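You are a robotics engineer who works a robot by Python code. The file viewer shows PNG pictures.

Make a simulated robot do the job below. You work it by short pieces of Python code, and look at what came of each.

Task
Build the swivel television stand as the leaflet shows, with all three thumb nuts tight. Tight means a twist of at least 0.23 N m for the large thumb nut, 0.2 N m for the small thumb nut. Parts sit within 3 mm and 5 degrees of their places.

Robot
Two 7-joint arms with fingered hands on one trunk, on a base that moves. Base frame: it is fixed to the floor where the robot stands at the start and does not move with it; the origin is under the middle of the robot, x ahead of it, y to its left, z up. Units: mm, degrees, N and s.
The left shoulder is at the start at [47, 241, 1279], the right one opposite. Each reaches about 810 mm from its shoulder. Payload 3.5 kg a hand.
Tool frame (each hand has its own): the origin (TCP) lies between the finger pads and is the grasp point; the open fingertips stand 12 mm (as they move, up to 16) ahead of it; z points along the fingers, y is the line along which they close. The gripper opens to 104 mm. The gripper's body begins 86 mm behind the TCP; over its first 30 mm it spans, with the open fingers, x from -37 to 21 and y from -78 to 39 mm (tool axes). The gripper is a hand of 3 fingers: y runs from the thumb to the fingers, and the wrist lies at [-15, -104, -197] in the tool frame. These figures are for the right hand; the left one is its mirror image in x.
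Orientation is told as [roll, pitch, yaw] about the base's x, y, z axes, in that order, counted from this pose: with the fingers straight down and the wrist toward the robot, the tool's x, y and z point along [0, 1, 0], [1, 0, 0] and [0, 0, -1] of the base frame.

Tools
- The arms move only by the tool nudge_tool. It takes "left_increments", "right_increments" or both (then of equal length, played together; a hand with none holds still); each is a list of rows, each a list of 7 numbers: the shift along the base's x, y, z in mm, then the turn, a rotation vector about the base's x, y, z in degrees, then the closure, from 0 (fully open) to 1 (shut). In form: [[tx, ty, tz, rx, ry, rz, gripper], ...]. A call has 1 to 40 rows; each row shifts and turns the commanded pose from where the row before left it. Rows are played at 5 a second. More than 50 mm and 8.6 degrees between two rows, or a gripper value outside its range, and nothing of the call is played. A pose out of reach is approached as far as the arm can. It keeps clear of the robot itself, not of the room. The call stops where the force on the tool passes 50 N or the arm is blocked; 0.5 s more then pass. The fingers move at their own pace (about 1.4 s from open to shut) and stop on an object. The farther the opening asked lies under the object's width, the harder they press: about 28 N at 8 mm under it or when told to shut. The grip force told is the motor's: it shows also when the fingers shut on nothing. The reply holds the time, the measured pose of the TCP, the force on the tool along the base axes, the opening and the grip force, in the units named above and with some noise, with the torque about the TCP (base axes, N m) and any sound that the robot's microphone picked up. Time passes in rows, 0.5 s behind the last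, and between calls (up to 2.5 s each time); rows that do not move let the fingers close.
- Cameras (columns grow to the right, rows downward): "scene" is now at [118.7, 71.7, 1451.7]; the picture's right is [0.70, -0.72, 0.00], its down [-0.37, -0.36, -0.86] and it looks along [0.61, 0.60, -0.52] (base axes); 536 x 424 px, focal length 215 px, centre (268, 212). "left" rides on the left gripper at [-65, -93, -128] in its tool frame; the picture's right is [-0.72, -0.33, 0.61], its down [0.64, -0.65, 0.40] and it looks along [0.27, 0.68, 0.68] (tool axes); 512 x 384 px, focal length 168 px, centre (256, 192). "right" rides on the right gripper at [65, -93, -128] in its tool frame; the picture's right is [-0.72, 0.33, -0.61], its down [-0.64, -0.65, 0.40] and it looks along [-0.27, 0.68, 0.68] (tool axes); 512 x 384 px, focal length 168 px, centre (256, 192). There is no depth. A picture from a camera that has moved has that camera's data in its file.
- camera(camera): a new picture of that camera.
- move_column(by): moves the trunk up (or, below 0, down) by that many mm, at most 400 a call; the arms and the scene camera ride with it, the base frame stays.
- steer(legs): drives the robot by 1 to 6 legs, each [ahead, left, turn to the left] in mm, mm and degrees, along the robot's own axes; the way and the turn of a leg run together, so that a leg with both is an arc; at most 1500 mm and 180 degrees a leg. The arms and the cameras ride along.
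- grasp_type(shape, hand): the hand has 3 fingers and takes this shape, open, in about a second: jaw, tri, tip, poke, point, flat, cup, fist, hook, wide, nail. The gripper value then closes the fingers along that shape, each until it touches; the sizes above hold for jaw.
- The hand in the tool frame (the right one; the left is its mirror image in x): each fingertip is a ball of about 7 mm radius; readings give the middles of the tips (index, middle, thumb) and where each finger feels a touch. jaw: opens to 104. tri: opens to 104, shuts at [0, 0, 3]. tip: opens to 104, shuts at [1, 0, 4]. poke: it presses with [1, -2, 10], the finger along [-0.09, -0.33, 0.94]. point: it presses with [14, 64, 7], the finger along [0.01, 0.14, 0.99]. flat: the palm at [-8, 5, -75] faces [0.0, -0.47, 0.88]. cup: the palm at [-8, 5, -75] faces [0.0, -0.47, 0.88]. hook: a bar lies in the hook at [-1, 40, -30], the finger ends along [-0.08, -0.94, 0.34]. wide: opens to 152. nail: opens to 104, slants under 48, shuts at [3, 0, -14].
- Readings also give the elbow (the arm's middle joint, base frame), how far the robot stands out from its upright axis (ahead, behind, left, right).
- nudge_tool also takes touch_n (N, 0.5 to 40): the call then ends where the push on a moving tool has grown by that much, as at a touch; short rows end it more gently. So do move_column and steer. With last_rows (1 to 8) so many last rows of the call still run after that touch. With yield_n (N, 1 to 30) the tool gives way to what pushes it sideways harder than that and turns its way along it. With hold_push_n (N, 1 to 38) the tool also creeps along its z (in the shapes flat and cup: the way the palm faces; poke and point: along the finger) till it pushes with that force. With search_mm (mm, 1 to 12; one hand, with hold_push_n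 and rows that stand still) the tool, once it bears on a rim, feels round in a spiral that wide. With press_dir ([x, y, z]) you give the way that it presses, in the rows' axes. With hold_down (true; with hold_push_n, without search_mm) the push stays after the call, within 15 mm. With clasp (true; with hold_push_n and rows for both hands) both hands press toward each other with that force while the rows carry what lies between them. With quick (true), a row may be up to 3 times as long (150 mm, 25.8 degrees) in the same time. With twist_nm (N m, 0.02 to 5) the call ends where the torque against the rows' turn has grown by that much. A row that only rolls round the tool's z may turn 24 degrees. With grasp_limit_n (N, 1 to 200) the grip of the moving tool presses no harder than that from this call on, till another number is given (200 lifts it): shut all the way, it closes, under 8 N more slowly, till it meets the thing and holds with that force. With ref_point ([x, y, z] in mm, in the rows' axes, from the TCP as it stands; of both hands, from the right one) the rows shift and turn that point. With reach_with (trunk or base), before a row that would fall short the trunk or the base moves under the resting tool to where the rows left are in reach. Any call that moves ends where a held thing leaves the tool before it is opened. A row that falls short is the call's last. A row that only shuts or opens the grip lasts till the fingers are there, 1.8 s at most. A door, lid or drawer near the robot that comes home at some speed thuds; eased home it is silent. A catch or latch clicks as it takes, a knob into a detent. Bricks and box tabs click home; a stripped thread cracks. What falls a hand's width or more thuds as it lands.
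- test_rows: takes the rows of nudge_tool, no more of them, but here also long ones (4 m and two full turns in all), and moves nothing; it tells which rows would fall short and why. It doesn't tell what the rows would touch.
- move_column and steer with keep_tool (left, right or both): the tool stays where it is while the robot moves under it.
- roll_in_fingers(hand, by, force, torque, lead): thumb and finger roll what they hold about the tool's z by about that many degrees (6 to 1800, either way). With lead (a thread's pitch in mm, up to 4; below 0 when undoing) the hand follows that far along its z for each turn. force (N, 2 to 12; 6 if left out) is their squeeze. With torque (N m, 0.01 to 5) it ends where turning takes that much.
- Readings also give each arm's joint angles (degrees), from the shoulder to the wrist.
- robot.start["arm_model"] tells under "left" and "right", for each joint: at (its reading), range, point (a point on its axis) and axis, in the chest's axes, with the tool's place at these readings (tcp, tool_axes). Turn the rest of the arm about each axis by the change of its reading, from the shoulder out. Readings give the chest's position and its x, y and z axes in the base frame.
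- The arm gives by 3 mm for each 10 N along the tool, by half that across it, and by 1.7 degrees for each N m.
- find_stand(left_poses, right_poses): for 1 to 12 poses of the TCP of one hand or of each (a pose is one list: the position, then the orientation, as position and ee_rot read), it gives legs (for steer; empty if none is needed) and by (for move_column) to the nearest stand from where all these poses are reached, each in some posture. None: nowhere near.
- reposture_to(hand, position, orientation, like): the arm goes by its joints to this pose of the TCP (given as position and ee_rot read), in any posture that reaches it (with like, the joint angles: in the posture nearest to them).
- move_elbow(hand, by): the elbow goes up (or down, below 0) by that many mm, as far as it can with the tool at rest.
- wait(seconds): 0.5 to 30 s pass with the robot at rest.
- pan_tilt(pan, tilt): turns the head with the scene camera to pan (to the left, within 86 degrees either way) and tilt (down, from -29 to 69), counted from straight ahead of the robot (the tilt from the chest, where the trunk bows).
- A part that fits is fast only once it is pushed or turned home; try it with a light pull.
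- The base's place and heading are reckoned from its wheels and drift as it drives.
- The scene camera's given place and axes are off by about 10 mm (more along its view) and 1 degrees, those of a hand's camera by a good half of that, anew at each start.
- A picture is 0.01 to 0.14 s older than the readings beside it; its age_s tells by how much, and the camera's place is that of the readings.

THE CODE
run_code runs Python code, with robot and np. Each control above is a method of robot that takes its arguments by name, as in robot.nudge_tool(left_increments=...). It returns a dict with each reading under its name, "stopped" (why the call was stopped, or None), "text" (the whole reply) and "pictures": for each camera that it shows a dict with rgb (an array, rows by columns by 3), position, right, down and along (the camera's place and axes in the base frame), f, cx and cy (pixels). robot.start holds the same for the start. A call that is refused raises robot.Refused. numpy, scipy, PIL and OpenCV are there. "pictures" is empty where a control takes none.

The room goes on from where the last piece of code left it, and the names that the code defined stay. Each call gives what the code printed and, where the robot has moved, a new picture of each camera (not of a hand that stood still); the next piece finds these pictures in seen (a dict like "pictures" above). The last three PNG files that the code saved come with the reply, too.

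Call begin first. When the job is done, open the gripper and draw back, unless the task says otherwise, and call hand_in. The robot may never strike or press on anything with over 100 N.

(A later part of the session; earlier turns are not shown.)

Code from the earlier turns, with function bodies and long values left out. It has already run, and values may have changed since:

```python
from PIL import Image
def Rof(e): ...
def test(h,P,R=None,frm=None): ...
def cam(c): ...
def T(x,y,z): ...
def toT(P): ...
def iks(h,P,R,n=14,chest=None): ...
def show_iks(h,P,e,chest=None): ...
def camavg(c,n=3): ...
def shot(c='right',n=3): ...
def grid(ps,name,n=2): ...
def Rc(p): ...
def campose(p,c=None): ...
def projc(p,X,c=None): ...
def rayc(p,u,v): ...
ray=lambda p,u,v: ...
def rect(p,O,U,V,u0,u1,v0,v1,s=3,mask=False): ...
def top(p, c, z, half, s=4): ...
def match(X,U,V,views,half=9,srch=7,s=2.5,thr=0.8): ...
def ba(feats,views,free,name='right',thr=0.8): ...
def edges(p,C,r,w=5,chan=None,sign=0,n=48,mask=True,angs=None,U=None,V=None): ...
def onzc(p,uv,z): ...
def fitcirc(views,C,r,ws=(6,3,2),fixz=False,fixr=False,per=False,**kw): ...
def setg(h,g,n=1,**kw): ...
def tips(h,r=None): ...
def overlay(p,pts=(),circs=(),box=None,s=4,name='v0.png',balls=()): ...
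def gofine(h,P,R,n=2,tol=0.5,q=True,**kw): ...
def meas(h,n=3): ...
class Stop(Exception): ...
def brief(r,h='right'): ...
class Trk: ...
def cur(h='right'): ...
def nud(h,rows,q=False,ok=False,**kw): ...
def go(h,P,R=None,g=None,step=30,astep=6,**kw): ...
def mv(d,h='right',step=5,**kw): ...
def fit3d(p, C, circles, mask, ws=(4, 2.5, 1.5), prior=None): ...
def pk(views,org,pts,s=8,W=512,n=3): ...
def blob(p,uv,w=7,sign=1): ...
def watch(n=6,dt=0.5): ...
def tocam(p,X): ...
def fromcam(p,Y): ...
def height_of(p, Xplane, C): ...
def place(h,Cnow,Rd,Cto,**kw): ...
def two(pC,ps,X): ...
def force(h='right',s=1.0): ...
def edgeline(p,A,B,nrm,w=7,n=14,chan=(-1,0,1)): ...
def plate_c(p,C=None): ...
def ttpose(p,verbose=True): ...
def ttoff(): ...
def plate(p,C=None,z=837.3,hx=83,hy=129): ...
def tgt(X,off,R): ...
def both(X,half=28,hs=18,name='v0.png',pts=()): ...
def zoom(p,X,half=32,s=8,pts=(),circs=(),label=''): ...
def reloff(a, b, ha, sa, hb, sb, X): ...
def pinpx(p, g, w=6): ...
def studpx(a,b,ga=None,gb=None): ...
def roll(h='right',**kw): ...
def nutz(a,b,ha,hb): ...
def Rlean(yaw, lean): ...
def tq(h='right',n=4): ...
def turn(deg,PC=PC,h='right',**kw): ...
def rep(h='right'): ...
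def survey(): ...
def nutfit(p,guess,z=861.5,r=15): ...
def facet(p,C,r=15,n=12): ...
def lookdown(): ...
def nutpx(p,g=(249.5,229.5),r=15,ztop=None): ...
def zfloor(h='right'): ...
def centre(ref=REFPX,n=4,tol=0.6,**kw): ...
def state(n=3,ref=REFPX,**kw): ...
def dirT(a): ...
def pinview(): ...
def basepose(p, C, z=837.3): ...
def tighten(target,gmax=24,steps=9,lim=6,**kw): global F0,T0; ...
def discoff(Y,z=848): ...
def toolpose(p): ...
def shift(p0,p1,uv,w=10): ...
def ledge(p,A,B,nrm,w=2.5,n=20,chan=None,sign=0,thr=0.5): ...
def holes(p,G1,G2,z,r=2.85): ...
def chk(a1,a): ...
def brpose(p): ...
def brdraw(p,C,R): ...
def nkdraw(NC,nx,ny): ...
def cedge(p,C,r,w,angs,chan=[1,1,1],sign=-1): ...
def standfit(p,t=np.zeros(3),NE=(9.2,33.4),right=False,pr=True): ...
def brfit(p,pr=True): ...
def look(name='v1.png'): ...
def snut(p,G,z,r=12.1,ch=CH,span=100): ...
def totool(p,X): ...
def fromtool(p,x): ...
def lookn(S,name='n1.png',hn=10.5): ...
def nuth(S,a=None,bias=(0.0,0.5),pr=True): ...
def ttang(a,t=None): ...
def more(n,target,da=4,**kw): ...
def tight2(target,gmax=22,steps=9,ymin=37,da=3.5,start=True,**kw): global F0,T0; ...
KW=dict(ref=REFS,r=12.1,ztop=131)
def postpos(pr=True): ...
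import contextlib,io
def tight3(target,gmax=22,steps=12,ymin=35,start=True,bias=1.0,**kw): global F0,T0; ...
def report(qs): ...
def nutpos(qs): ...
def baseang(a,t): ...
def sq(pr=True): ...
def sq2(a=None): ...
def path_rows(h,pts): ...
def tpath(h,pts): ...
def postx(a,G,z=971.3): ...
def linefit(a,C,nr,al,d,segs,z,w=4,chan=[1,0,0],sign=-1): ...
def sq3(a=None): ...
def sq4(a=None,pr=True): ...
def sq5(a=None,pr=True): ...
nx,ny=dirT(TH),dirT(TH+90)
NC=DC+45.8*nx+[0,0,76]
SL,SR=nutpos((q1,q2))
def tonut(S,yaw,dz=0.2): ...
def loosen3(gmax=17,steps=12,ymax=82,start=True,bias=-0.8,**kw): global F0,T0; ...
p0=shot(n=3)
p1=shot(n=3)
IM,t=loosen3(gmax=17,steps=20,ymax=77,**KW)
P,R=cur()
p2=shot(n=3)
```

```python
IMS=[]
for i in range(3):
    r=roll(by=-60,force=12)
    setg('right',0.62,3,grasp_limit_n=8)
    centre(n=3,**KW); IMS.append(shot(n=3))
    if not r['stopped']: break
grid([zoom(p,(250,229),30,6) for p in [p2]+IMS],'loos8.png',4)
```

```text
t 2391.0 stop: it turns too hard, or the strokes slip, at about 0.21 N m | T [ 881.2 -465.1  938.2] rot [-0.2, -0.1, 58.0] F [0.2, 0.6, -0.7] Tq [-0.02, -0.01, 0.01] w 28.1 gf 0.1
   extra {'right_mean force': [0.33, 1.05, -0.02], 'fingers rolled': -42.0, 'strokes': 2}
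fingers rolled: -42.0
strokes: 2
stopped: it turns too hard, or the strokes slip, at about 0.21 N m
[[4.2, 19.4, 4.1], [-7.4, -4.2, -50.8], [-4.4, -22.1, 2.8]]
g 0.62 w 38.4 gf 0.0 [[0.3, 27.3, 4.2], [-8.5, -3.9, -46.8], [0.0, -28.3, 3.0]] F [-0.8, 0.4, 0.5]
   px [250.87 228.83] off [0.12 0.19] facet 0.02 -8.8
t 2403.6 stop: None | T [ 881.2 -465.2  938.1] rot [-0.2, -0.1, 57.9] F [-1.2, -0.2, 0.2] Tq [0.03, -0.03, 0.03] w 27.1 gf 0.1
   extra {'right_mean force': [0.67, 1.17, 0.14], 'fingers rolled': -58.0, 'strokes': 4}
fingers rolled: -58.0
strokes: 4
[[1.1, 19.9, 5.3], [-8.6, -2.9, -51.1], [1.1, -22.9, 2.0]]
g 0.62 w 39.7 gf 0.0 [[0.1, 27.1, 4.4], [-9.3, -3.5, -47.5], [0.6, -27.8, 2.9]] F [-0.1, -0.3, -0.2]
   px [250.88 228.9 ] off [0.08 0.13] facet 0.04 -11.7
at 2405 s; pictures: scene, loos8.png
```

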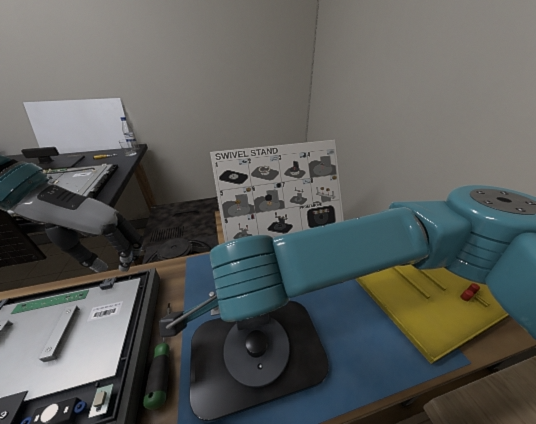

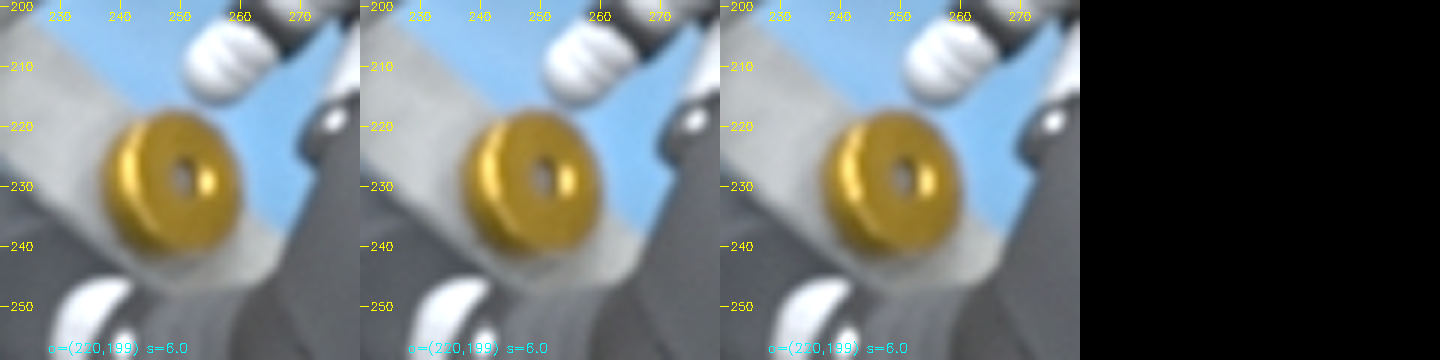

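```python
def wpass(S,yaw,ymax=80,steps=22,gmax=17,bias=-0.8):
    setg('right',0.62,2,grasp_limit_n=8)
    P,R=cur(); go('right',P,Rof([0,0,yaw]),astep=5,q=True)
    with contextlib.redirect_stdout(io.StringIO()): p=centre(n=6,tol=0.5,**KW)
    a,C=nuth(S,bias=(0,0))
    IM,t=loosen3(gmax=gmax,steps=steps,ymax=ymax,bias=bias,**KW)
    setg('right',0.62,4,grasp_limit_n=8)
    P,R=cur(); go('right',P,Rof([0,0,58]),astep=5,q=True)
    with contextlib.redirect_stdout(io.StringIO()): p=centre(n=5,**KW)
    return IM,shot(n=3)
IM,p3=wpass(SL,57,81)
grid([zoom(p,(250,229),30,6) for p in [IMS[-1],IM[1],IM[-1],p3]],'loos9.png',4)
```

```text
g 0.62 w 39.7 gf 0.1 [[0.1, 27.1, 4.4], [-9.3, -3.5, -47.5], [0.6, -27.8, 2.9]] F [-0.9, 0.8, 0.1]
nut top z 940.48 resid [-0.4  -0.49] tool [ 0.2 -0.4 -0.6] px [250.7 228.8]
free [ 0.01 -0.01  0.  ] [-0.13  0.01  0.04]
g 0.92 w 21.6 gf 7.8 [[-0.7, 17.4, 4.5], [-7.8, -4.3, -57.4], [-0.6, -16.9, 3.1]] F [-0.4, 0.1, 0.7]
[[-1.0, 12.9, 3.7], None, [1.6, -12.8, 3.5]]
yaw 57.3 z 938.0 Tz 0.009 Ftool [ 0.   0.4 -0. ] off [-0.3  0.3] w 21.6 gf 7.6 [-0.7, 17.4, 4.5] [-0.6, -16.9, 3.1]
g 0.92 w 19.5 gf 17.4 [[-0.4, 15.6, 3.7], [-7.7, -2.1, -57.5], [-1.2, -16.9, 2.8]] F [0.2, 1.2, 0.5]
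yaw 57.4 z 939.0 Tz 0.072 Ftool [1.  0.4 0.2] off [-0.5  0.2] w 19.1 gf 16.9 [-0.4, 15.6, 3.7] [-1.2, -16.9, 2.8]
yaw 60.0 z 939.0 Tz 0.071 Ftool [-1.   0.1 -0. ] off [-0.3  0.1] w 19.1 gf 16.6 [-0.4, 15.6, 3.7] [-0.4, -17.2, 3.1]
      [[-1.9, 11.9, 3.9], None, [2.7, -11.6, 3.7]] facet 0.02 -10.9
yaw 63.2 z 938.9 Tz -0.006 Ftool [-2.1 -1.  -0. ] off [-0.5  0.4] w 19.1 gf 17.3 [-0.4, 15.6, 3.7] [0.3, -17.2, 2.6]
      [[-0.7, 12.0, 3.1], None, [0.9, -12.8, 3.1]] facet 0.02 14.6
yaw 65.9 z 937.0 Tz -0.055 Ftool [-1.  -0.1  0.1] off [0.2 0.4] w 19.7 gf 16.5 [1.3, 16.6, 3.6] [1.6, -15.6, 3.8]
      [[1.1, 11.3, 3.9], None, [2.1, -10.7, 2.8]] facet 0.04 -11.6
yaw 69.0 z 937.3 Tz -0.083 Ftool [-0.9  0.2 -0. ] off [ 0.2 -0.1] w 19.7 gf 17.4 [1.3, 16.6, 3.6] [1.6, -16.8, 2.8]
      [[1.1, 12.1, 3.7], None, [2.1, -11.1, 2.4]] facet 0.05 -7.4
yaw 71.9 z 937.4 Tz -0.109 Ftool [ 0.1 -0.3  0.1] off [ 0.1 -0.2] w 19.7 gf 16.9 [1.3, 16.6, 3.6] [1.6, -16.8, 2.8]
      [[1.1, 11.7, 3.9], None, [1.9, -11.1, 2.5]] facet 0.07 -5.7
yaw 74.9 z 936.7 Tz -0.138 Ftool [1.1 1.3 0.2] off [-0.   0.5] w 20.9 gf 17.0 [-0.4, 16.0, 2.9] [0.7, -16.3, 1.8]
      [[0.5, 12.1, 3.4], None, [1.0, -10.8, 2.3]] facet 0.03 -6.5
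yaw 77.1 z 936.6 Tz -0.161 Ftool [0.  0.2 0. ] off [-0.   0.4] w 21.2 gf 16.7 [-0.4, 16.0, 2.9] [0.7, -16.3, 1.8]
      [[0.5, 11.6, 2.1], None, [0.6, -11.4, 1.6]] facet 0.04 -7.5
yaw 78.7 z 937.1 Tz -0.191 Ftool [0.2 0.4 0. ] off [ 0.2 -0.1] w 21.2 gf 16.5 [-0.1, 15.9, 2.8] [0.3, -16.0, 3.5]
      [[1.2, 12.0, 2.8], None, [0.5, -11.4, 3.5]] facet 0.03 -7.7
yaw 80.0 z 937.2 Tz -0.177 Ftool [-1.3  1.9 -0. ] off [0.2 0.3] w 21.1 gf 17.0 [-0.1, 15.9, 2.8] [1.9, -17.0, 3.2]
      [[1.8, 11.7, 2.8], None, [0.5, -10.4, 2.7]] facet 0.03 -1.6
g 0.62 w 40.1 gf 0.1 [[1.5, 27.1, 4.3], [-9.0, -4.3, -47.0], [-0.1, -28.3, 2.4]] F [0.4, -0.8, 0.2]
at 2448 s; pictures: scene, loos9.png
```

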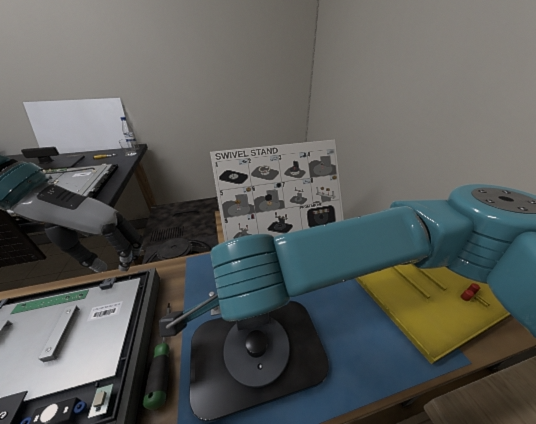

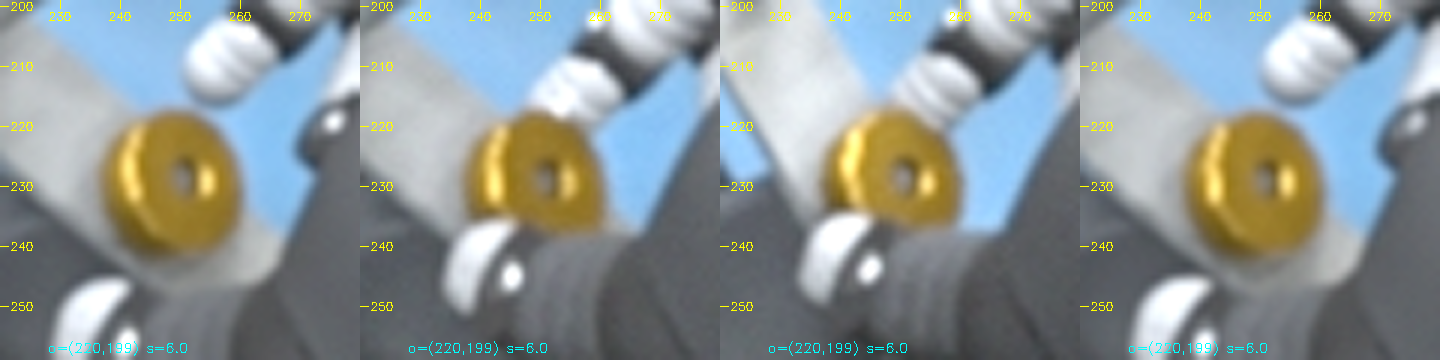

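```python
IM,p4=wpass(SL,40,81)
grid([zoom(p,(250,229),30,6) for p in [p3,IM[1],IM[-1],p4]],'loos10.png',4)
```

```text
g 0.62 w 40.1 gf 0.2 [[1.5, 27.1, 4.3], [-9.0, -4.3, -47.0], [-0.1, -28.3, 2.4]] F [0.4, 0.8, 0.2]
nut top z 940.18 resid [-0.53 -0.35] tool [-0.1 -0.7 -0.6] px [250.9 229.2]
free [0.   0.01 0.01] [ 0.06 -0.12  0.03]
g 0.92 w 21.4 gf 8.1 [[-0.5, 16.3, 4.3], [-9.1, -4.2, -54.6], [1.2, -17.2, 2.0]] F [1.9, 1.3, 0.5]
[[1.1, 11.6, 3.3], None, [-0.7, -12.2, 1.8]]
yaw 40.4 z 939.1 Tz -0.038 Ftool [-0.8  1.9 -0. ] off [-0.3 -0.7] w 21.5 gf 8.1 [-0.5, 16.3, 4.3] [-0.6, -18.4, 1.9]
g 0.92 w 19.5 gf 16.4 [[-0.5, 16.3, 4.3], [-8.4, -3.3, -58.6], [0.1, -17.0, 2.0]] F [1.7, 1.3, 0.0]
yaw 40.1 z 939.3 Tz -0.067 Ftool [ 0.7  0.9 -0.2] off [-0.3 -0.7] w 19.2 gf 16.5 [-0.5, 16.3, 4.3] [0.1, -17.0, 2.0]
yaw 42.9 z 939.1 Tz -0.122 Ftool [-0.4  0.1  0. ] off [-0.4 -0.6] w 19.1 gf 17.1 [-0.5, 16.3, 4.3] [1.3, -17.5, 2.1]
      [[0.8, 12.6, 4.2], None, [-0.9, -12.8, 2.8]] facet 0.04 -9.2
yaw 44.8 z 939.3 Tz -0.159 Ftool [-0.  -0.1 -0.1] off [-0.2 -1. ] w 19.1 gf 17.1 [-0.5, 16.3, 4.3] [1.3, -17.5, 2.1]
      [[1.2, 12.3, 4.2], None, [-0.9, -12.0, 1.8]] facet 0.05 -8.2
yaw 46.9 z 938.5 Tz -0.183 Ftool [-0.1 -0.1 -0.1] off [-0.7 -1. ] w 18.9 gf 16.8 [0.2, 14.6, 4.1] [-0.4, -17.2, 2.9]
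      [[0.6, 11.6, 3.7], None, [-2.1, -13.4, 2.9]] facet 0.01 -8.1
yaw 48.7 z 938.4 Tz -0.154 Ftool [ 1.   2.2 -0.1] off [-0.6 -0.5] w 19.2 gf 17.2 [0.2, 15.8, 4.2] [0.5, -16.7, 2.5]
      [[1.8, 12.1, 4.1], None, [-1.8, -12.1, 1.7]] facet 0.01 3.7
yaw 50.8 z 938.4 Tz -0.169 Ftool [ 0.8  0.5 -0.1] off [-0.3 -1.1] w 19.5 gf 16.7 [-0.1, 14.4, 3.6] [0.5, -16.7, 2.5]
      [[0.3, 11.5, 4.0], None, [-0.5, -13.0, 2.2]] facet 0.03 -0.6
yaw 52.7 z 938.7 Tz -0.165 Ftool [ 0.5 -0.3  0.2] off [-0.2 -1.6] w 19.5 gf 17.4 [-0.1, 14.4, 3.6] [0.0, -17.5, 3.0]
      [[0.9, 10.9, 3.6], None, [-1.4, -13.1, 2.3]] facet 0.05 0.6
yaw 55.0 z 938.8 Tz -0.143 Ftool [0.5 1.1 0. ] off [-0.2 -1.2] w 19.6 gf 17.1 [-0.8, 14.9, 4.2] [-0.1, -16.6, 2.1]
      [[0.8, 12.3, 3.7], None, [-1.9, -12.5, 1.7]] facet 0.05 0.7
yaw 56.7 z 938.8 Tz -0.129 Ftool [ 0.4 -0.4 -0. ] off [-0.3 -1.3] w 19.8 gf 16.9 [-0.8, 14.9, 4.2] [-0.1, -16.6, 2.1]
      [[0.8, 12.3, 4.0], None, [-0.8, -13.0, 2.3]] facet 0.04 3.5
yaw 58.9 z 938.8 Tz -0.132 Ftool [-0.5 -0.8  0.1] off [-0.1 -1.5] w 19.9 gf 17.0 [1.2, 15.6, 3.9] [-0.1, -16.6, 2.1]
      [[1.4, 12.4, 3.4], None, [-1.1, -12.3, 1.9]] facet 0.02 12.8
yaw 60.8 z 938.9 Tz -0.143 Ftool [-0.7 -0.5  0. ] off [ 0.6 -1.7] w 19.9 gf 17.1 [1.2, 15.6, 3.9] [0.3, -16.8, 2.9]
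      [[2.0, 12.1, 4.5], None, [-0.5, -13.6, 3.6]] facet 0.03 7.2
yaw 62.9 z 938.9 Tz -0.140 Ftool [-2.3 -1.2 -0. ] off [ 0.5 -1.8] w 19.8 gf 17.1 [1.2, 15.6, 3.9] [1.3, -18.8, 2.8]
      [[2.1, 11.0, 3.8], None, [-0.6, -13.4, 3.2]] facet 0.04 8.7
yaw 64.9 z 939.0 Tz -0.138 Ftool [-2.7 -0.1 -0.2] off [ 0.7 -1.7] w 19.9 gf 17.0 [1.2, 15.6, 3.9] [0.9, -17.0, 2.5]
      [[2.2, 12.0, 3.9], None, [0.5, -12.3, 3.7]] facet 0.08 12.4
yaw 66.8 z 939.0 Tz -0.124 Ftool [-1.4 -0.5 -0.1] off [ 0.9 -1.5] w 19.9 gf 17.2 [1.2, 15.6, 3.9] [2.1, -18.0, 3.4]
      [[1.3, 12.4, 3.6], None, [1.6, -12.5, 2.2]] facet 0.06 14.8
yaw 69.1 z 938.8 Tz -0.121 Ftool [ 0.5 -0.7  0. ] off [ 0.8 -1.2] w 19.9 gf 16.8 [1.2, 15.6, 3.9] [1.0, -16.4, 1.8]
      [[2.0, 12.2, 3.7], None, [0.3, -12.7, 2.3]] facet 0.04 -9.9
yaw 71.1 z 938.1 Tz -0.097 Ftool [-0.7 -1.4  0.1] off [ 0.4 -1.5] w 19.9 gf 16.7 [1.2, 15.6, 3.9] [0.3, -17.9, 1.8]
      [[2.0, 11.1, 4.5], None, [-1.3, -12.5, 1.9]] facet 0.03 -8.8
yaw 73.9 z 938.8 Tz -0.060 Ftool [-0.3 -0.3  0.1] off [ 0.6 -1. ] w 19.2 gf 17.2 [1.3, 16.5, 4.1] [1.1, -17.6, 2.2]
      [[2.4, 11.9, 4.2], None, [-0.3, -11.7, 2.2]] facet 0.04 -5.4
yaw 76.9 z 939.4 Tz -0.112 Ftool [-0.5 -0.4  0.1] off [ 1.1 -0.9] w 19.3 gf 17.0 [1.3, 16.5, 4.1] [1.6, -17.4, 1.9]
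      [[1.6, 12.5, 3.8], None, [0.2, -12.3, 2.5]] facet 0.06 -5.0
yaw 80.1 z 939.2 Tz -0.125 Ftool [ 0.2 -0.3  0.1] off [ 0.9 -1.1] w 19.4 gf 16.5 [-0.6, 15.4, 3.9] [1.5, -17.0, 1.5]
      [[1.3, 12.3, 4.4], None, [0.1, -11.9, 1.7]] facet 0.06 -4.3
g 0.62 w 39.6 gf 0.1 [[-0.1, 27.7, 3.9], [-8.7, -3.4, -46.7], [-0.7, -27.6, 3.0]] F [-0.3, 0.1, 0.0]
at 2523 s; pictures: scene, loos10.png
```

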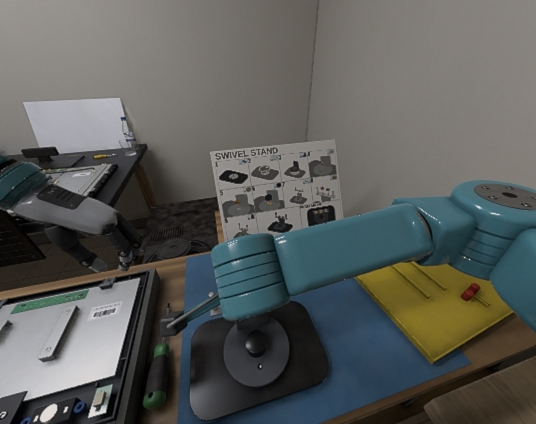

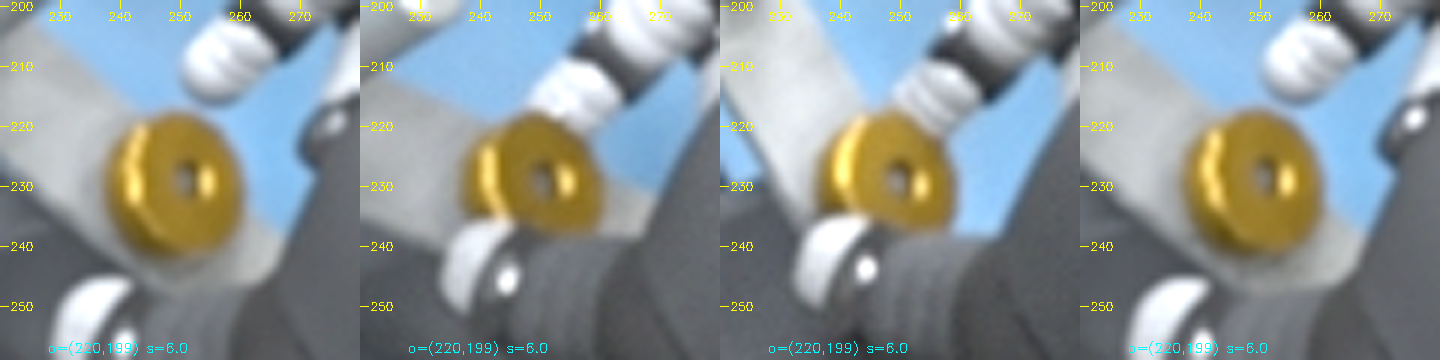

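```python
r=roll(by=-80,force=10)
setg('right',0.62,3,grasp_limit_n=8); centre(n=3,**KW); p5=shot(n=3)
r=roll(by=-40,force=4)
setg('right',0.62,3,grasp_limit_n=8); centre(n=3,**KW); p6=shot(n=3); nuth(SL,bias=(0,0))
grid([zoom(p,(250,229),30,6) for p in [p4,p5,p6]],'loos11.png',3)
```

```text
t 2536.2 stop: None | T [ 879.7 -463.3  940.2] rot [0.4, 0.0, 58.2] F [0.7, 0.3, 0.4] Tq [0.03, 0.0, 0.02] w 26.2 gf 0.0
   extra {'right_mean force': [0.36, 1.41, -0.08], 'fingers rolled': -80.0, 'strokes': 5}
fingers rolled: -80.0
strokes: 5
[[-1.0, 20.9, 4.4], [-7.7, -3.4, -52.0], [1.7, -21.5, 3.2]]
g 0.62 w 39.0 gf 0.0 [[-0.3, 26.6, 4.3], [-8.9, -2.8, -48.3], [-1.3, -28.4, 3.1]] F [0.3, -0.2, 1.1]
   px [251.34 228.81] off [-0.29  0.6 ] facet 0.03 -1.7
   px [251.39 228.82] off [-0.34  0.63] facet 0.02 4.7
   px [250.83 229.35] off [-0.07 -0.37] facet 0.02 1.8
t 2547.1 stop: None | T [ 880.2 -465.1  938.4] rot [0.4, 0.0, 58.2] F [0.2, -0.5, -0.3] Tq [0.02, 0.01, 0.0] w 27.4 gf 0.1
   extra {'right_mean force': [0.23, 0.6, 0.17], 'fingers rolled': -37.0, 'strokes': 3}
fingers rolled: -37.0
strokes: 3
[[0.6, 20.5, 4.4], [-7.9, -1.9, -48.4], [-1.9, -21.8, 2.6]]
g 0.62 w 38.5 gf 0.0 [[-0.4, 26.8, 3.5], [-8.8, -4.3, -46.5], [-0.1, -26.8, 2.9]] F [1.0, -0.3, -0.1]
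   px [250.78 229.37] off [-0.04 -0.43] facet 0.02 -10.2
nut top z 940.02 resid [-0.13 -0.17] tool [-0.6 -0.2  0.4] px [250.8 229.3]
at 2548 s; pictures: scene, loos11.png
```

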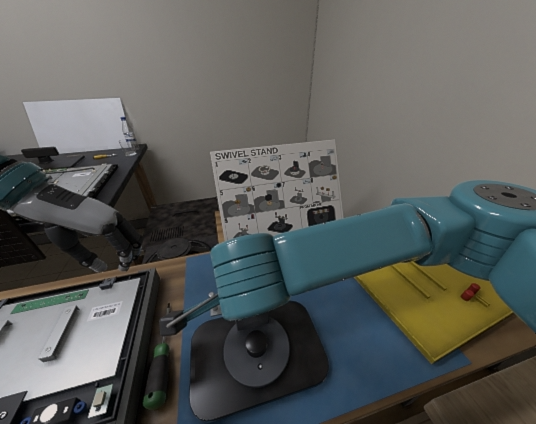

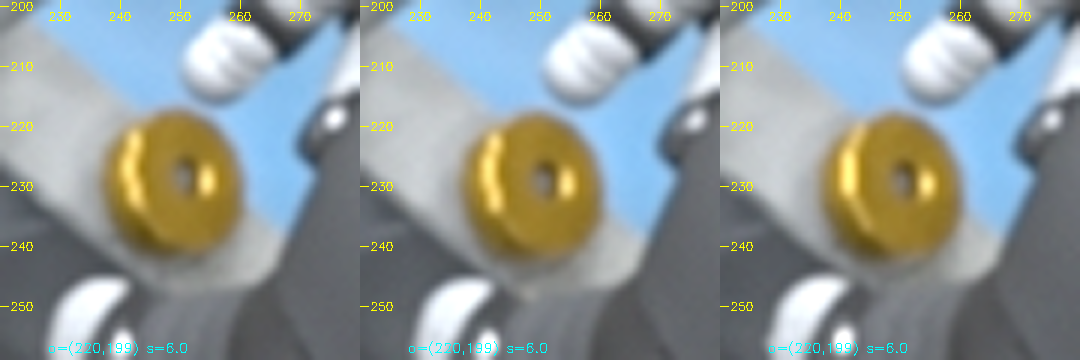

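```python
setg('right',0.64,2,grasp_limit_n=8)
a,C=tonut(SR,58)
pR0=shot(n=3)
r=roll(by=-80,force=12)
setg('right',0.62,3,grasp_limit_n=8); centre(n=3,**KW); pR1=shot(n=3)
r=roll(by=-40,force=4)
setg('right',0.62,3,grasp_limit_n=8); centre(n=3,**KW); pR2=shot(n=3)
grid([zoom(p,(250,229),30,6) for p in [pR0,pR1,pR2]],'loos12.png',3)
```

```text
g 0.64 w 36.8 gf 0.0 [[0.0, 25.8, 4.4], [-8.8, -4.3, -46.5], [-0.1, -26.8, 2.9]] F [-1.1, -0.1, -0.2]
g 0.64 w 36.8 gf 0.2 [[0.0, 25.8, 4.4], [-8.8, -4.3, -46.5], [-0.1, -26.8, 2.9]] F [-0.2, -0.4, -0.3]
[ 0.58 -2.78 15.02]
  F(T) [-0.07 -0.21  0.06] Tq(T) [ 0.01  0.01 -0.03] pos [ 878.4 -511.6  938.5] w 36.8
   px [249.75 228.18] off [ 1.4  -0.07] facet 0.05 13.7
   px [250.96 228.6 ] off [0.14 0.5 ] facet 0.05 11.4
nut top z 941.13 resid [0.43 0.53] tool [ 0.2 -0.2 -0.8] px [250.9 228.5]
t 2570.9 stop: None | T [ 879.9 -511.4  938.6] rot [-0.2, 0.1, 57.8] F [-0.5, -0.2, 0.9] Tq [0.0, -0.01, 0.01] w 26.6 gf 0.1
   extra {'right_mean force': [0.7, 1.28, 0.12], 'fingers rolled': -80.0, 'strokes': 5}
fingers rolled: -80.0
strokes: 5
[[0.2, 20.8, 6.1], [-8.0, -2.4, -52.2], [0.8, -22.8, 2.7]]
g 0.62 w 40.6 gf 0.1 [[-0.5, 27.5, 3.7], [-9.1, -2.0, -48.9], [0.7, -27.8, 3.3]] F [0.4, 0.1, 0.3]
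   px [250.82 228.91] off [0.13 0.07] facet 0.03 11.1
t 2583.4 stop: it turns too hard, or the strokes slip, at about 0.05 N m | T [ 879.8 -511.3  938.6] rot [-0.2, 0.1, 57.8] F [-0.1, 0.2, -0.2] Tq [-0.04, 0.0, 0.01] w 29.1 gf 0.0
   extra {'right_mean force': [-0.1, 0.21, 0.37], 'fingers rolled': -37.0, 'strokes': 4}
fingers rolled: -37.0
strokes: 4
stopped: it turns too hard, or the strokes slip, at about 0.05 N m
[[0.1, 22.1, 4.2], [-8.2, -2.8, -48.2], [0.2, -23.9, 2.6]]
g 0.62 w 37.0 gf 0.1 [[0.2, 26.4, 3.2], [-8.1, -3.8, -47.4], [-0.5, -27.4, 2.5]] F [-0.1, -0.7, -0.4]
   px [250.78 228.9 ] off [0.16 0.05] facet 0.03 9.1
at 2585 s; pictures: scene, right, loos12.png
```

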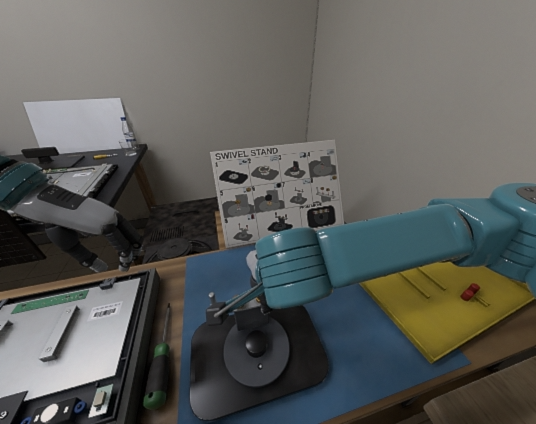

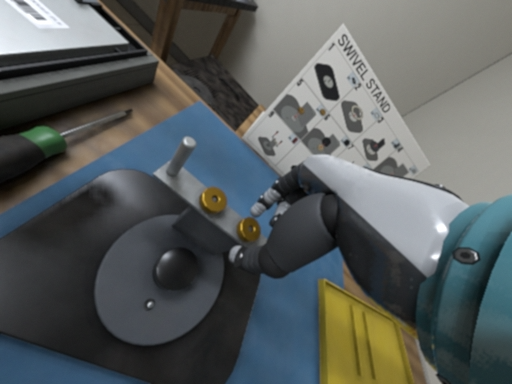

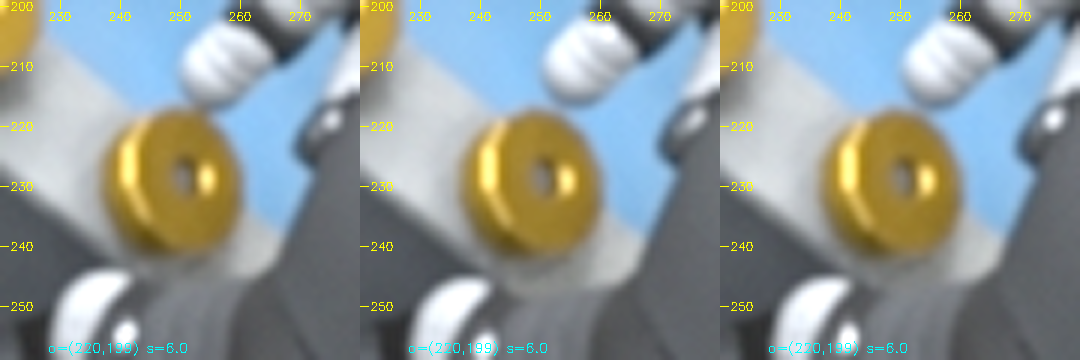

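```python
IM,pR3=wpass(SR,57,81)
grid([zoom(p,(250,229),30,6) for p in [pR2,IM[1],IM[-1],pR3]],'loos13.png',4)
```

```text
g 0.62 w 37.0 gf 0.2 [[0.2, 26.4, 3.2], [-8.1, -3.8, -47.4], [-0.5, -27.4, 2.5]] F [0.5, -0.6, -0.6]
nut top z 940.96 resid [0.45 0.55] tool [ 0.1 -0.4 -0.4] px [250.7 228.9]
free [-0.01 -0.    0.01] [ 0.07 -0.05  0.  ]
g 0.92 w 21.7 gf 9.0 [[1.0, 16.8, 4.7], [-9.0, -3.0, -55.5], [-0.1, -18.4, 3.1]] F [-0.6, -0.4, -0.6]
[[0.7, 11.8, 4.3], None, [1.0, -12.7, 2.9]]
yaw 57.3 z 938.5 Tz -0.008 Ftool [-0.3  0.1 -0.1] off [0.3 0. ] w 21.7 gf 7.5 [1.0, 16.8, 4.7] [-0.1, -18.4, 3.1]
g 0.92 w 19.0 gf 16.8 [[0.2, 16.2, 4.6], [-7.7, -2.0, -58.3], [-0.5, -16.5, 2.5]] F [1.8, -2.0, 0.5]
yaw 57.3 z 938.3 Tz 0.004 Ftool [-2.7 -1.3  0. ] off [1.3 0.3] w 18.9 gf 17.0 [0.2, 16.2, 4.6] [-0.5, -16.5, 2.5]
yaw 60.3 z 938.2 Tz -0.005 Ftool [-2.5 -1.  -0. ] off [0.9 0.3] w 18.9 gf 17.6 [0.2, 16.2, 4.6] [-0.5, -16.5, 2.5]
      [[1.0, 12.5, 3.8], None, [1.1, -11.8, 3.0]] facet 0.03 5.7
yaw 63.3 z 937.4 Tz 0.003 Ftool [-0.8  0.1 -0.1] off [0.3 0.8] w 18.0 gf 16.7 [0.8, 16.9, 4.8] [0.8, -16.8, 3.4]
      [[0.0, 13.1, 3.9], None, [1.1, -12.4, 3.6]] facet 0.02 12.1
yaw 65.7 z 937.4 Tz -0.015 Ftool [0.  0.1 0. ] off [0.5 1. ] w 17.9 gf 16.6 [0.8, 16.9, 4.8] [0.7, -15.9, 3.8]
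      [[-0.5, 13.2, 3.3], None, [2.0, -12.0, 3.7]] facet 0.03 12.1
yaw 69.0 z 937.7 Tz -0.043 Ftool [-0.4  0.  -0.1] off [0.7 1. ] w 18.1 gf 17.0 [0.8, 16.9, 4.8] [0.7, -15.9, 3.8]
      [[0.5, 12.6, 3.9], None, [2.2, -11.3, 3.8]] facet 0.02 -12.4
yaw 72.1 z 937.4 Tz -0.077 Ftool [-0.4 -0.4 -0.2] off [0.4 1. ] w 18.0 gf 16.9 [0.6, 16.8, 4.3] [2.5, -15.6, 2.9]
      [[-0.8, 12.1, 3.6], None, [1.9, -11.1, 3.4]] facet 0.04 13.2
yaw 75.1 z 937.0 Tz -0.091 Ftool [0.  0.3 0. ] off [0.1 0.6] w 18.8 gf 16.9 [0.1, 15.8, 4.4] [-0.4, -17.0, 2.4]
      [[0.6, 11.5, 3.5], None, [0.8, -12.4, 3.2]] facet 0.01 10.4
yaw 78.1 z 936.8 Tz -0.121 Ftool [-0.   0.5  0. ] off [0.2 0.6] w 18.9 gf 16.9 [0.1, 15.8, 4.4] [-1.1, -16.9, 2.5]
      [[-0.1, 12.7, 3.7], None, [1.0, -12.0, 2.4]] facet 0.02 6.6
yaw 80.1 z 938.2 Tz -0.121 Ftool [ 0.3  0.2 -0. ] off [0.5 0.7] w 18.9 gf 16.7 [1.1, 14.6, 3.7] [0.9, -17.0, 3.5]
      [[0.3, 12.6, 3.3], None, [-0.1, -12.5, 3.8]] facet 0.03 1.9
g 0.62 w 39.8 gf 0.1 [[0.1, 26.6, 4.1], [-8.6, -4.0, -46.4], [0.0, -27.7, 3.1]] F [-0.2, -0.4, -0.6]
at 2625 s; pictures: scene, loos13.png
```

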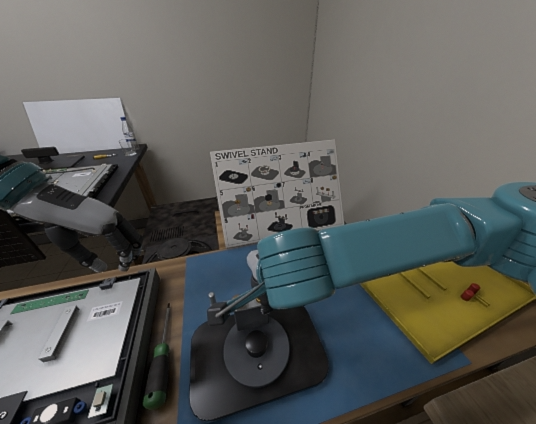

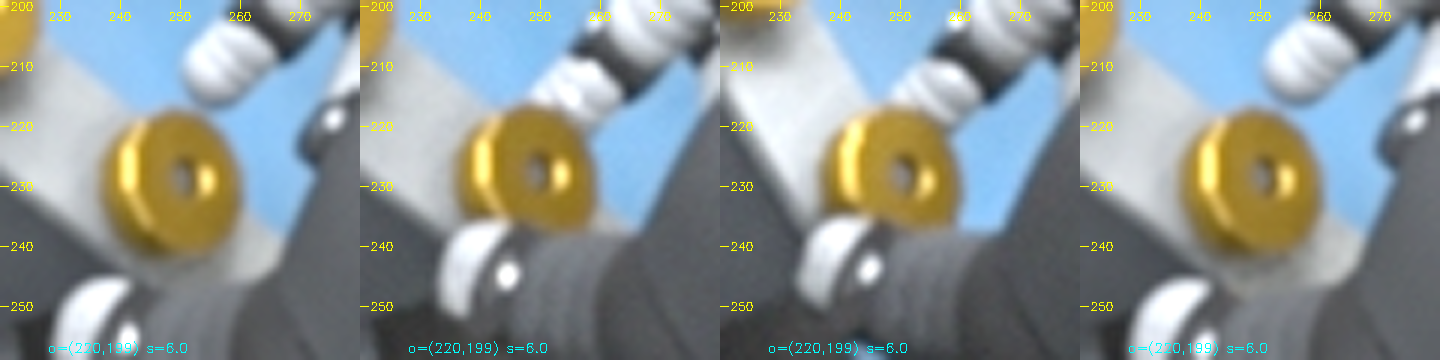

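```python
IM,pR4=wpass(SR,37,81)
grid([zoom(p,(250,229),30,6) for p in [pR3,IM[1],IM[-1],pR4]],'loos14.png',4)
```

```text
g 0.62 w 39.8 gf 0.0 [[0.1, 26.6, 4.1], [-8.6, -4.0, -46.4], [0.0, -27.7, 3.1]] F [0.0, 1.0, 0.3]
nut top z 940.79 resid [0.57 0.34] tool [ 0.2 -0.7 -0.7] px [250.7 228.9]
free [-0.01  0.   -0.  ] [ 0.1  -0.    0.07]
g 0.92 w 18.2 gf 8.5 [[-0.1, 15.0, 4.4], [-8.5, -2.8, -55.8], [0.5, -18.7, 2.5]] F [1.2, 0.1, -0.7]
[[-1.0, 11.5, 4.0], None, [0.2, -11.4, 2.7]]
yaw 37.1 z 937.8 Tz 0.004 Ftool [-0.2  0.4  0.2] off [ 0.1 -0.1] w 18.2 gf 8.3 [-0.1, 15.0, 4.4] [0.5, -18.7, 2.5]
g 0.92 w 17.0 gf 16.6 [[-0.1, 15.0, 4.4], [-9.3, -4.2, -59.0], [0.3, -16.9, 3.5]] F [1.8, 1.5, -1.1]
yaw 37.1 z 937.8 Tz -0.006 Ftool [-0.   1.4 -0. ] off [ 0.  -0.6] w 17.0 gf 17.1 [-0.1, 15.0, 4.4] [0.3, -16.9, 3.5]
yaw 40.0 z 937.2 Tz -0.084 Ftool [-2.4 -1.8 -0. ] off [-0. -1.] w 16.6 gf 16.7 [-0.4, 13.9, 4.0] [0.2, -17.9, 3.0]
      [[0.6, 10.1, 5.1], None, [0.8, -13.1, 2.8]] facet 0.05 -9.8
yaw 42.8 z 937.4 Tz -0.130 Ftool [-1.3 -0.6 -0. ] off [ 0.4 -1. ] w 16.6 gf 16.8 [-0.5, 14.1, 4.2] [0.3, -17.7, 2.7]
      [[1.0, 10.8, 4.0], None, [0.8, -13.0, 3.5]] facet 0.01 12.6
yaw 44.6 z 937.4 Tz -0.164 Ftool [-2.2 -0.6 -0.2] off [ 0.1 -0.9] w 16.5 gf 17.0 [-0.5, 14.1, 4.2] [0.3, -17.7, 2.7]
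      [[0.9, 12.1, 4.2], None, [-0.6, -12.8, 2.9]] facet 0.00 1.5
yaw 46.6 z 937.4 Tz -0.138 Ftool [-0.2 -0.3 -0.1] off [ 0.3 -0.8] w 16.5 gf 16.9 [-0.5, 14.1, 4.2] [0.3, -17.7, 2.7]
      [[1.6, 11.0, 4.5], None, [-0.6, -13.1, 3.0]] facet 0.02 11.3
yaw 48.9 z 937.4 Tz -0.162 Ftool [ 0.3 -0.4 -0.1] off [ 0.3 -0.8] w 16.5 gf 17.7 [-0.5, 14.1, 4.2] [0.3, -17.7, 2.7]
      [[1.5, 10.4, 3.9], None, [-1.6, -13.1, 2.5]] facet 0.01 12.9
yaw 50.7 z 937.1 Tz -0.152 Ftool [ 0.1 -0.4 -0.2] off [ 0.1 -0.5] w 16.6 gf 17.3 [-0.5, 14.1, 4.2] [0.3, -17.7, 2.7]
      [[1.3, 11.2, 4.0], None, [-1.7, -12.8, 3.0]] facet 0.01 -0.0
yaw 52.8 z 937.1 Tz -0.154 Ftool [ 0.1 -0.1  0. ] off [ 0.  -0.3] w 16.6 gf 16.8 [-0.5, 14.1, 4.2] [0.1, -17.7, 3.0]
      [[1.1, 11.1, 3.9], None, [-0.7, -12.9, 2.6]] facet 0.01 8.7
yaw 54.7 z 937.1 Tz -0.142 Ftool [ 0.2 -0.1 -0. ] off [ 0.  -0.3] w 16.6 gf 16.8 [-0.5, 14.1, 4.2] [0.1, -17.7, 3.0]
      [[1.6, 11.4, 3.9], None, [-1.2, -13.3, 4.0]] facet 0.00 -2.1
yaw 56.6 z 937.2 Tz -0.129 Ftool [ 2.3  0.2 -0. ] off [ 0.5 -0.3] w 16.6 gf 17.4 [-0.5, 14.1, 4.2] [0.1, -17.7, 3.0]
      [[0.9, 10.7, 3.6], None, [-1.1, -12.8, 2.8]] facet 0.03 -3.8
yaw 56.9 z 937.4 Tz -0.150 Ftool [ 0.8 -0.4 -0. ] off [ 0.3 -0.6] w 16.5 gf 17.2 [-0.5, 14.1, 4.2] [0.1, -17.7, 3.0]
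      [[0.9, 11.3, 4.6], None, [-0.7, -12.8, 3.1]] facet 0.01 -1.9
yaw 59.3 z 937.3 Tz -0.120 Ftool [-0.1 -0.6  0.1] off [ 0.2 -0.3] w 15.9 gf 16.5 [1.1, 15.8, 3.6] [0.1, -17.7, 3.0]
      [[1.3, 11.0, 4.2], None, [-0.3, -11.4, 3.3]] facet 0.01 5.9
yaw 61.2 z 937.3 Tz -0.136 Ftool [-0.2 -0.4  0. ] off [ 0.4 -0. ] w 15.7 gf 17.2 [1.1, 15.8, 3.6] [0.1, -17.7, 3.0]
      [[0.1, 10.9, 4.7], None, [-1.3, -12.0, 3.5]] facet 0.01 14.7
yaw 63.3 z 937.3 Tz -0.091 Ftool [-1.2 -0.6 -0.2] off [ 0.6 -0.1] w 15.7 gf 17.3 [1.1, 15.8, 3.6] [0.1, -17.7, 3.0]
      [[1.6, 10.4, 3.7], None, [0.4, -11.9, 3.2]] facet 0.03 -9.0
yaw 66.2 z 937.3 Tz -0.135 Ftool [-2.4 -1.4  0. ] off [ 0.4 -0.2] w 15.7 gf 17.3 [1.1, 15.8, 3.6] [0.7, -16.7, 2.7]
      [[1.0, 10.9, 4.2], None, [0.1, -12.4, 3.2]] facet 0.03 2.2
yaw 68.3 z 937.3 Tz -0.131 Ftool [-1.4 -0.7 -0.1] off [ 0.7 -0. ] w 15.7 gf 16.5 [1.1, 15.8, 3.6] [0.7, -16.7, 2.7]
      [[0.7, 10.7, 3.6], None, [-0.3, -11.8, 2.9]] facet 0.01 -0.3
yaw 70.1 z 937.3 Tz -0.088 Ftool [-0.  -0.3  0.1] off [ 0.4 -0. ] w 16.0 gf 16.6 [-0.4, 15.5, 4.3] [0.6, -17.2, 2.3]
      [[0.9, 10.7, 3.4], None, [0.0, -12.2, 3.1]] facet 0.02 8.2
yaw 73.3 z 937.0 Tz -0.118 Ftool [-0.5  0.7  0.2] off [0.  0.1] w 16.0 gf 16.3 [-0.4, 15.5, 4.3] [0.6, -17.2, 2.3]
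      [[0.7, 11.4, 3.9], None, [-0.5, -11.8, 2.9]] facet 0.01 5.6
yaw 76.3 z 937.3 Tz -0.060 Ftool [ 0.6  0.  -0. ] off [ 0.1 -0.2] w 16.0 gf 17.4 [-0.4, 15.5, 4.3] [-1.0, -17.2, 3.3]
      [[1.2, 10.7, 4.8], None, [-0.7, -13.2, 3.0]] facet 0.02 0.4
yaw 79.2 z 937.4 Tz -0.070 Ftool [-0.2  0.2  0.1] off [ 0.3 -0.4] w 15.9 gf 16.9 [-0.4, 15.5, 4.3] [-0.1, -17.4, 3.7]
      [[0.5, 11.3, 4.3], None, [-1.1, -11.8, 3.4]] facet 0.03 2.8
g 0.62 w 40.5 gf 0.0 [[0.4, 26.8, 3.6], [-9.4, -4.8, -47.9], [-1.4, -28.3, 3.2]] F [0.2, -0.4, 0.0]
at 2704 s; pictures: scene, loos14.png
```

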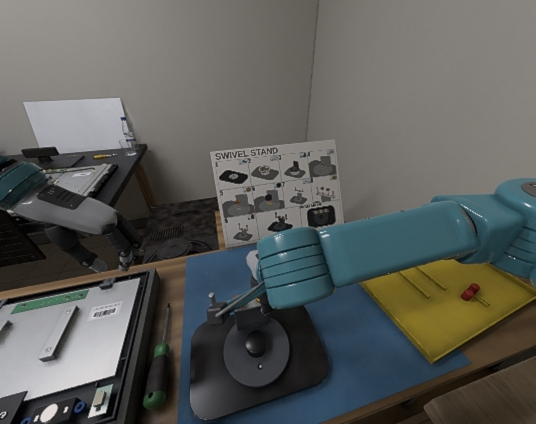

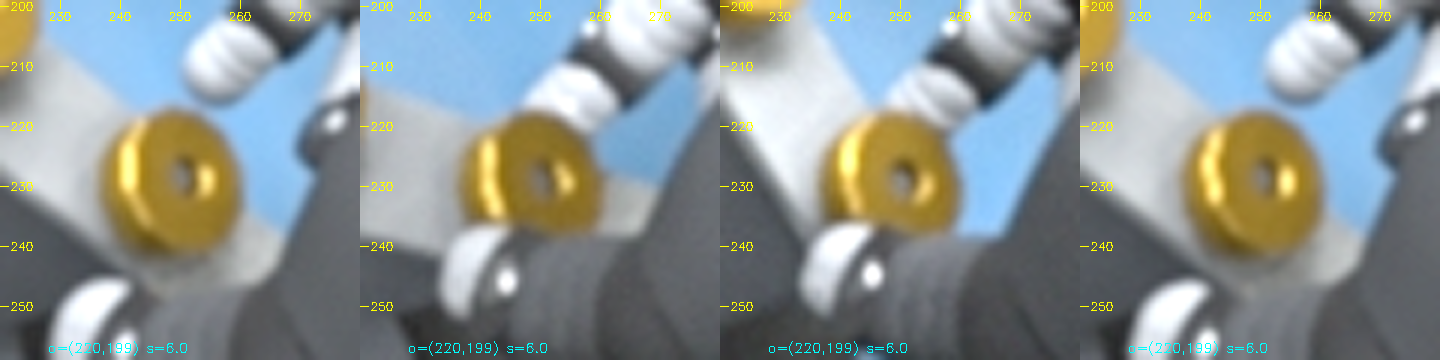

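```python
r=roll(by=-70,force=10)
setg('right',0.62,3,grasp_limit_n=8); centre(n=3,**KW); pR5=shot(n=3)
r=roll(by=-40,force=4)
setg('right',0.62,3,grasp_limit_n=8); centre(n=3,**KW); pR6=shot(n=3); nuth(SR,bias=(0,0))
grid([zoom(p,(250,229),30,6) for p in [pR4,pR5,pR6]],'loos15.png',3)
a,f=postpos()
P,R=cur(); go('right',np.r_[P[:2],990],R,step=8,touch_n=3,q=True)
go('right',T(910,-515,1005),Rof([0,0,58]),step=15,q=True); robot.wait(seconds=0.5); q1=shot(n=4); postpos()
go('right',T(940,-535,1000),Rof([0,0,58]),step=15,q=True); robot.wait(seconds=0.5); q2=shot(n=4); postpos()
report((q1,q2))
```

```text
t 2712.9 stop: None | T [ 878.4 -511.5  938.6] rot [0.3, 0.1, 58.2] F [0.3, -0.4, -0.5] Tq [0.01, -0.03, -0.02] w 31.8 gf 0.0
   extra {'right_mean force': [-0.27, -0.37, 0.14], 'fingers rolled': -68.0, 'strokes': 3}
fingers rolled: -68.0
strokes: 3
[[2.4, 22.5, 3.8], [-8.8, -3.9, -50.8], [-2.3, -21.9, 2.8]]
g 0.62 w 39.9 gf 0.0 [[0.3, 27.1, 3.6], [-9.1, -4.2, -48.3], [-0.3, -26.8, 3.0]] F [0.1, -0.3, 0.5]
   px [251.2  228.73] off [-0.13  0.56] facet 0.01 3.6
t 2725.4 stop: it turns too hard, or the strokes slip, at about 0.03 N m | T [ 878.4 -511.4  938.5] rot [0.3, 0.1, 58.2] F [0.8, -0.1, 1.3] Tq [-0.03, 0.0, -0.01] w 27.5 gf 0.0
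   extra {'right_mean force': [0.29, 0.47, 0.14], 'fingers rolled': -38.0, 'strokes': 4}
fingers rolled: -38.0
strokes: 4
stopped: it turns too hard, or the strokes slip, at about 0.03 N m
[[0.0, 21.2, 3.7], [-8.0, -3.0, -47.0], [-1.3, -22.2, 3.6]]
g 0.62 w 39.9 gf 0.1 [[-0.5, 26.2, 4.2], [-9.0, -3.9, -46.8], [-0.7, -26.6, 2.7]] F [0.6, -0.1, -0.3]
   px [251.38 228.73] off [-0.29  0.72] facet 0.03 -7.6
   px [250.93 229.39] off [-0.19 -0.33] facet 0.01 -6.9
nut top z 941.51 resid [0.51 0.65] tool [-0.3 -0.8 -0.6] px [251.  229.4]
   front L -12.18 R -14.60 endL 76.81 | bracket -4.36 | turntable -1.36 [ 0.6 -1.1 -0.8]
   front L -12.74 R -11.92 endL 76.50 | bracket -2.94 | turntable -1.29 [-0.3  1.6 -0.5]
   front L -12.94 R -11.93 endL 75.20 | bracket -2.85 | turntable -1.80 [-0.8  0.2 -1.6]
stand shift [-0.29  1.59 -0.44] front 9.22 left 33.81 65 16 10
circle [ 798.54 -484.49  847.56] r 5.46 n 48 views 1 mad 0.14
turntable by hole -1.28 (r 36.2) by bracket edge -2.56 stand [-0.3  1.6 -0.4]
base [ 840.74 -485.53] heading(T) -1.03 80
  nut-model [-0.42  0.76] (0.066, 14.9)
  nut-model [0.31 0.88] (0.026, -5.3)
  nuts dir -2.6628744031866063 45.977404441276825
stand shift [-0.72  0.25 -1.48] front 9.99 left 34.56 36 11 10
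circle [ 797.93 -485.52  846.52] r 5.33 n 48 views 1 mad 0.09
turntable by hole -1.77 (r 36.4) by bracket edge -2.51 stand [-0.7  0.2 -1.5]
base [ 834.37 -486.79] heading(T) -1.21 58
  nut-model [0.04 0.9 ] (0.092, -15.0)
  nut-model [0.91 0.66] (0.079, -5.7)
  nuts dir -2.4865116353686005 46.34050842851694
at 2732 s; pictures: scene, right, loos15.png
```

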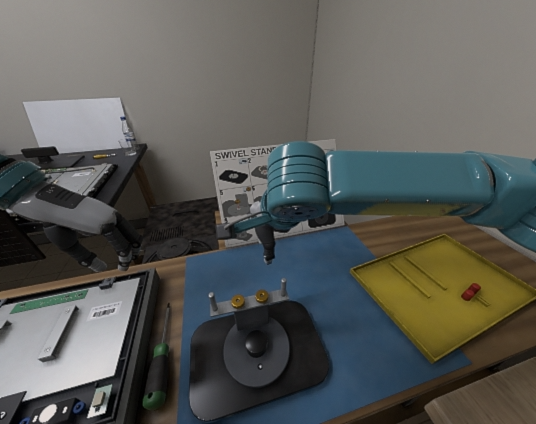

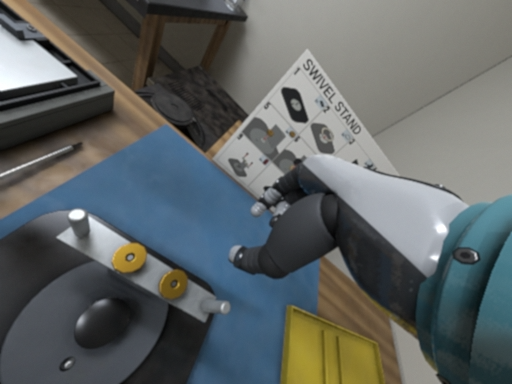

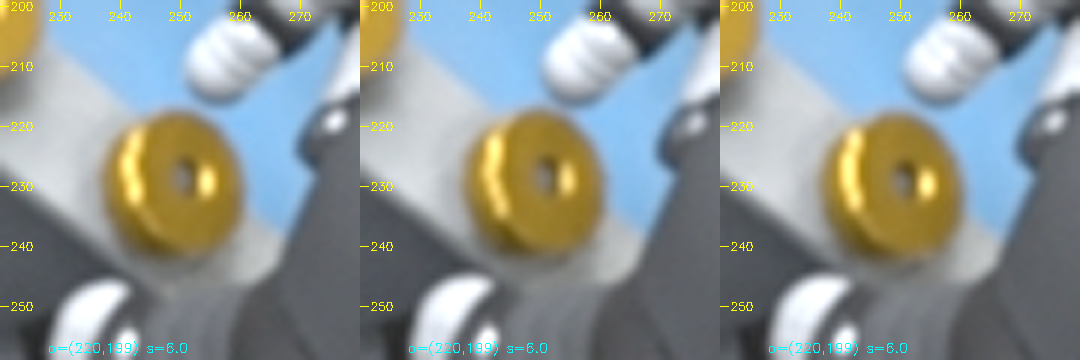

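```python
t1=standfit(q1,pr=False); t2=standfit(q2,pr=False)
bxy=dirT(90-2.7)
PL=[postx(q,NC+t+65*bxy,971.3+t[2])-t for q,t in ((q1,t1),(q2,t2))]; PR=[postx(q,NC+t-65*bxy,971.3+t[2])-t for q,t in ((q1,t1),(q2,t2))]
print([toT(x).round(1) for x in PL+PR], toT(NC))
G=np.mean(PL,0)
R=Rof([0,0,57])
P=np.r_[G[:2],995]-8*nx
print(test('right',P,R).split('\n')[0])
go('right',P,R,step=15,q=True); robot.wait(seconds=0.5)
a=shot(n=3); t=standfit(a,pr=False); X=postx(a,G+t,971.3+t[2]); print('post tool',totool(a,X).round(1))
Image.fromarray(zoom(a,X,60,6,circs=[(X,4.8)])).save('pp1.png')
```

```text
[array([ 884.9, -421.2,  971.3]), array([ 884.1, -420. ,  971.3]), array([ 878.8, -556.9,  971.3]), array([ 878.1, -556.5,  971.3])] [ 880.74 -489.52  924.  ]
every row is in reach
post tool [-3.   6.8 24.1]
at 2735 s; pictures: scene, right, pp1.png
```

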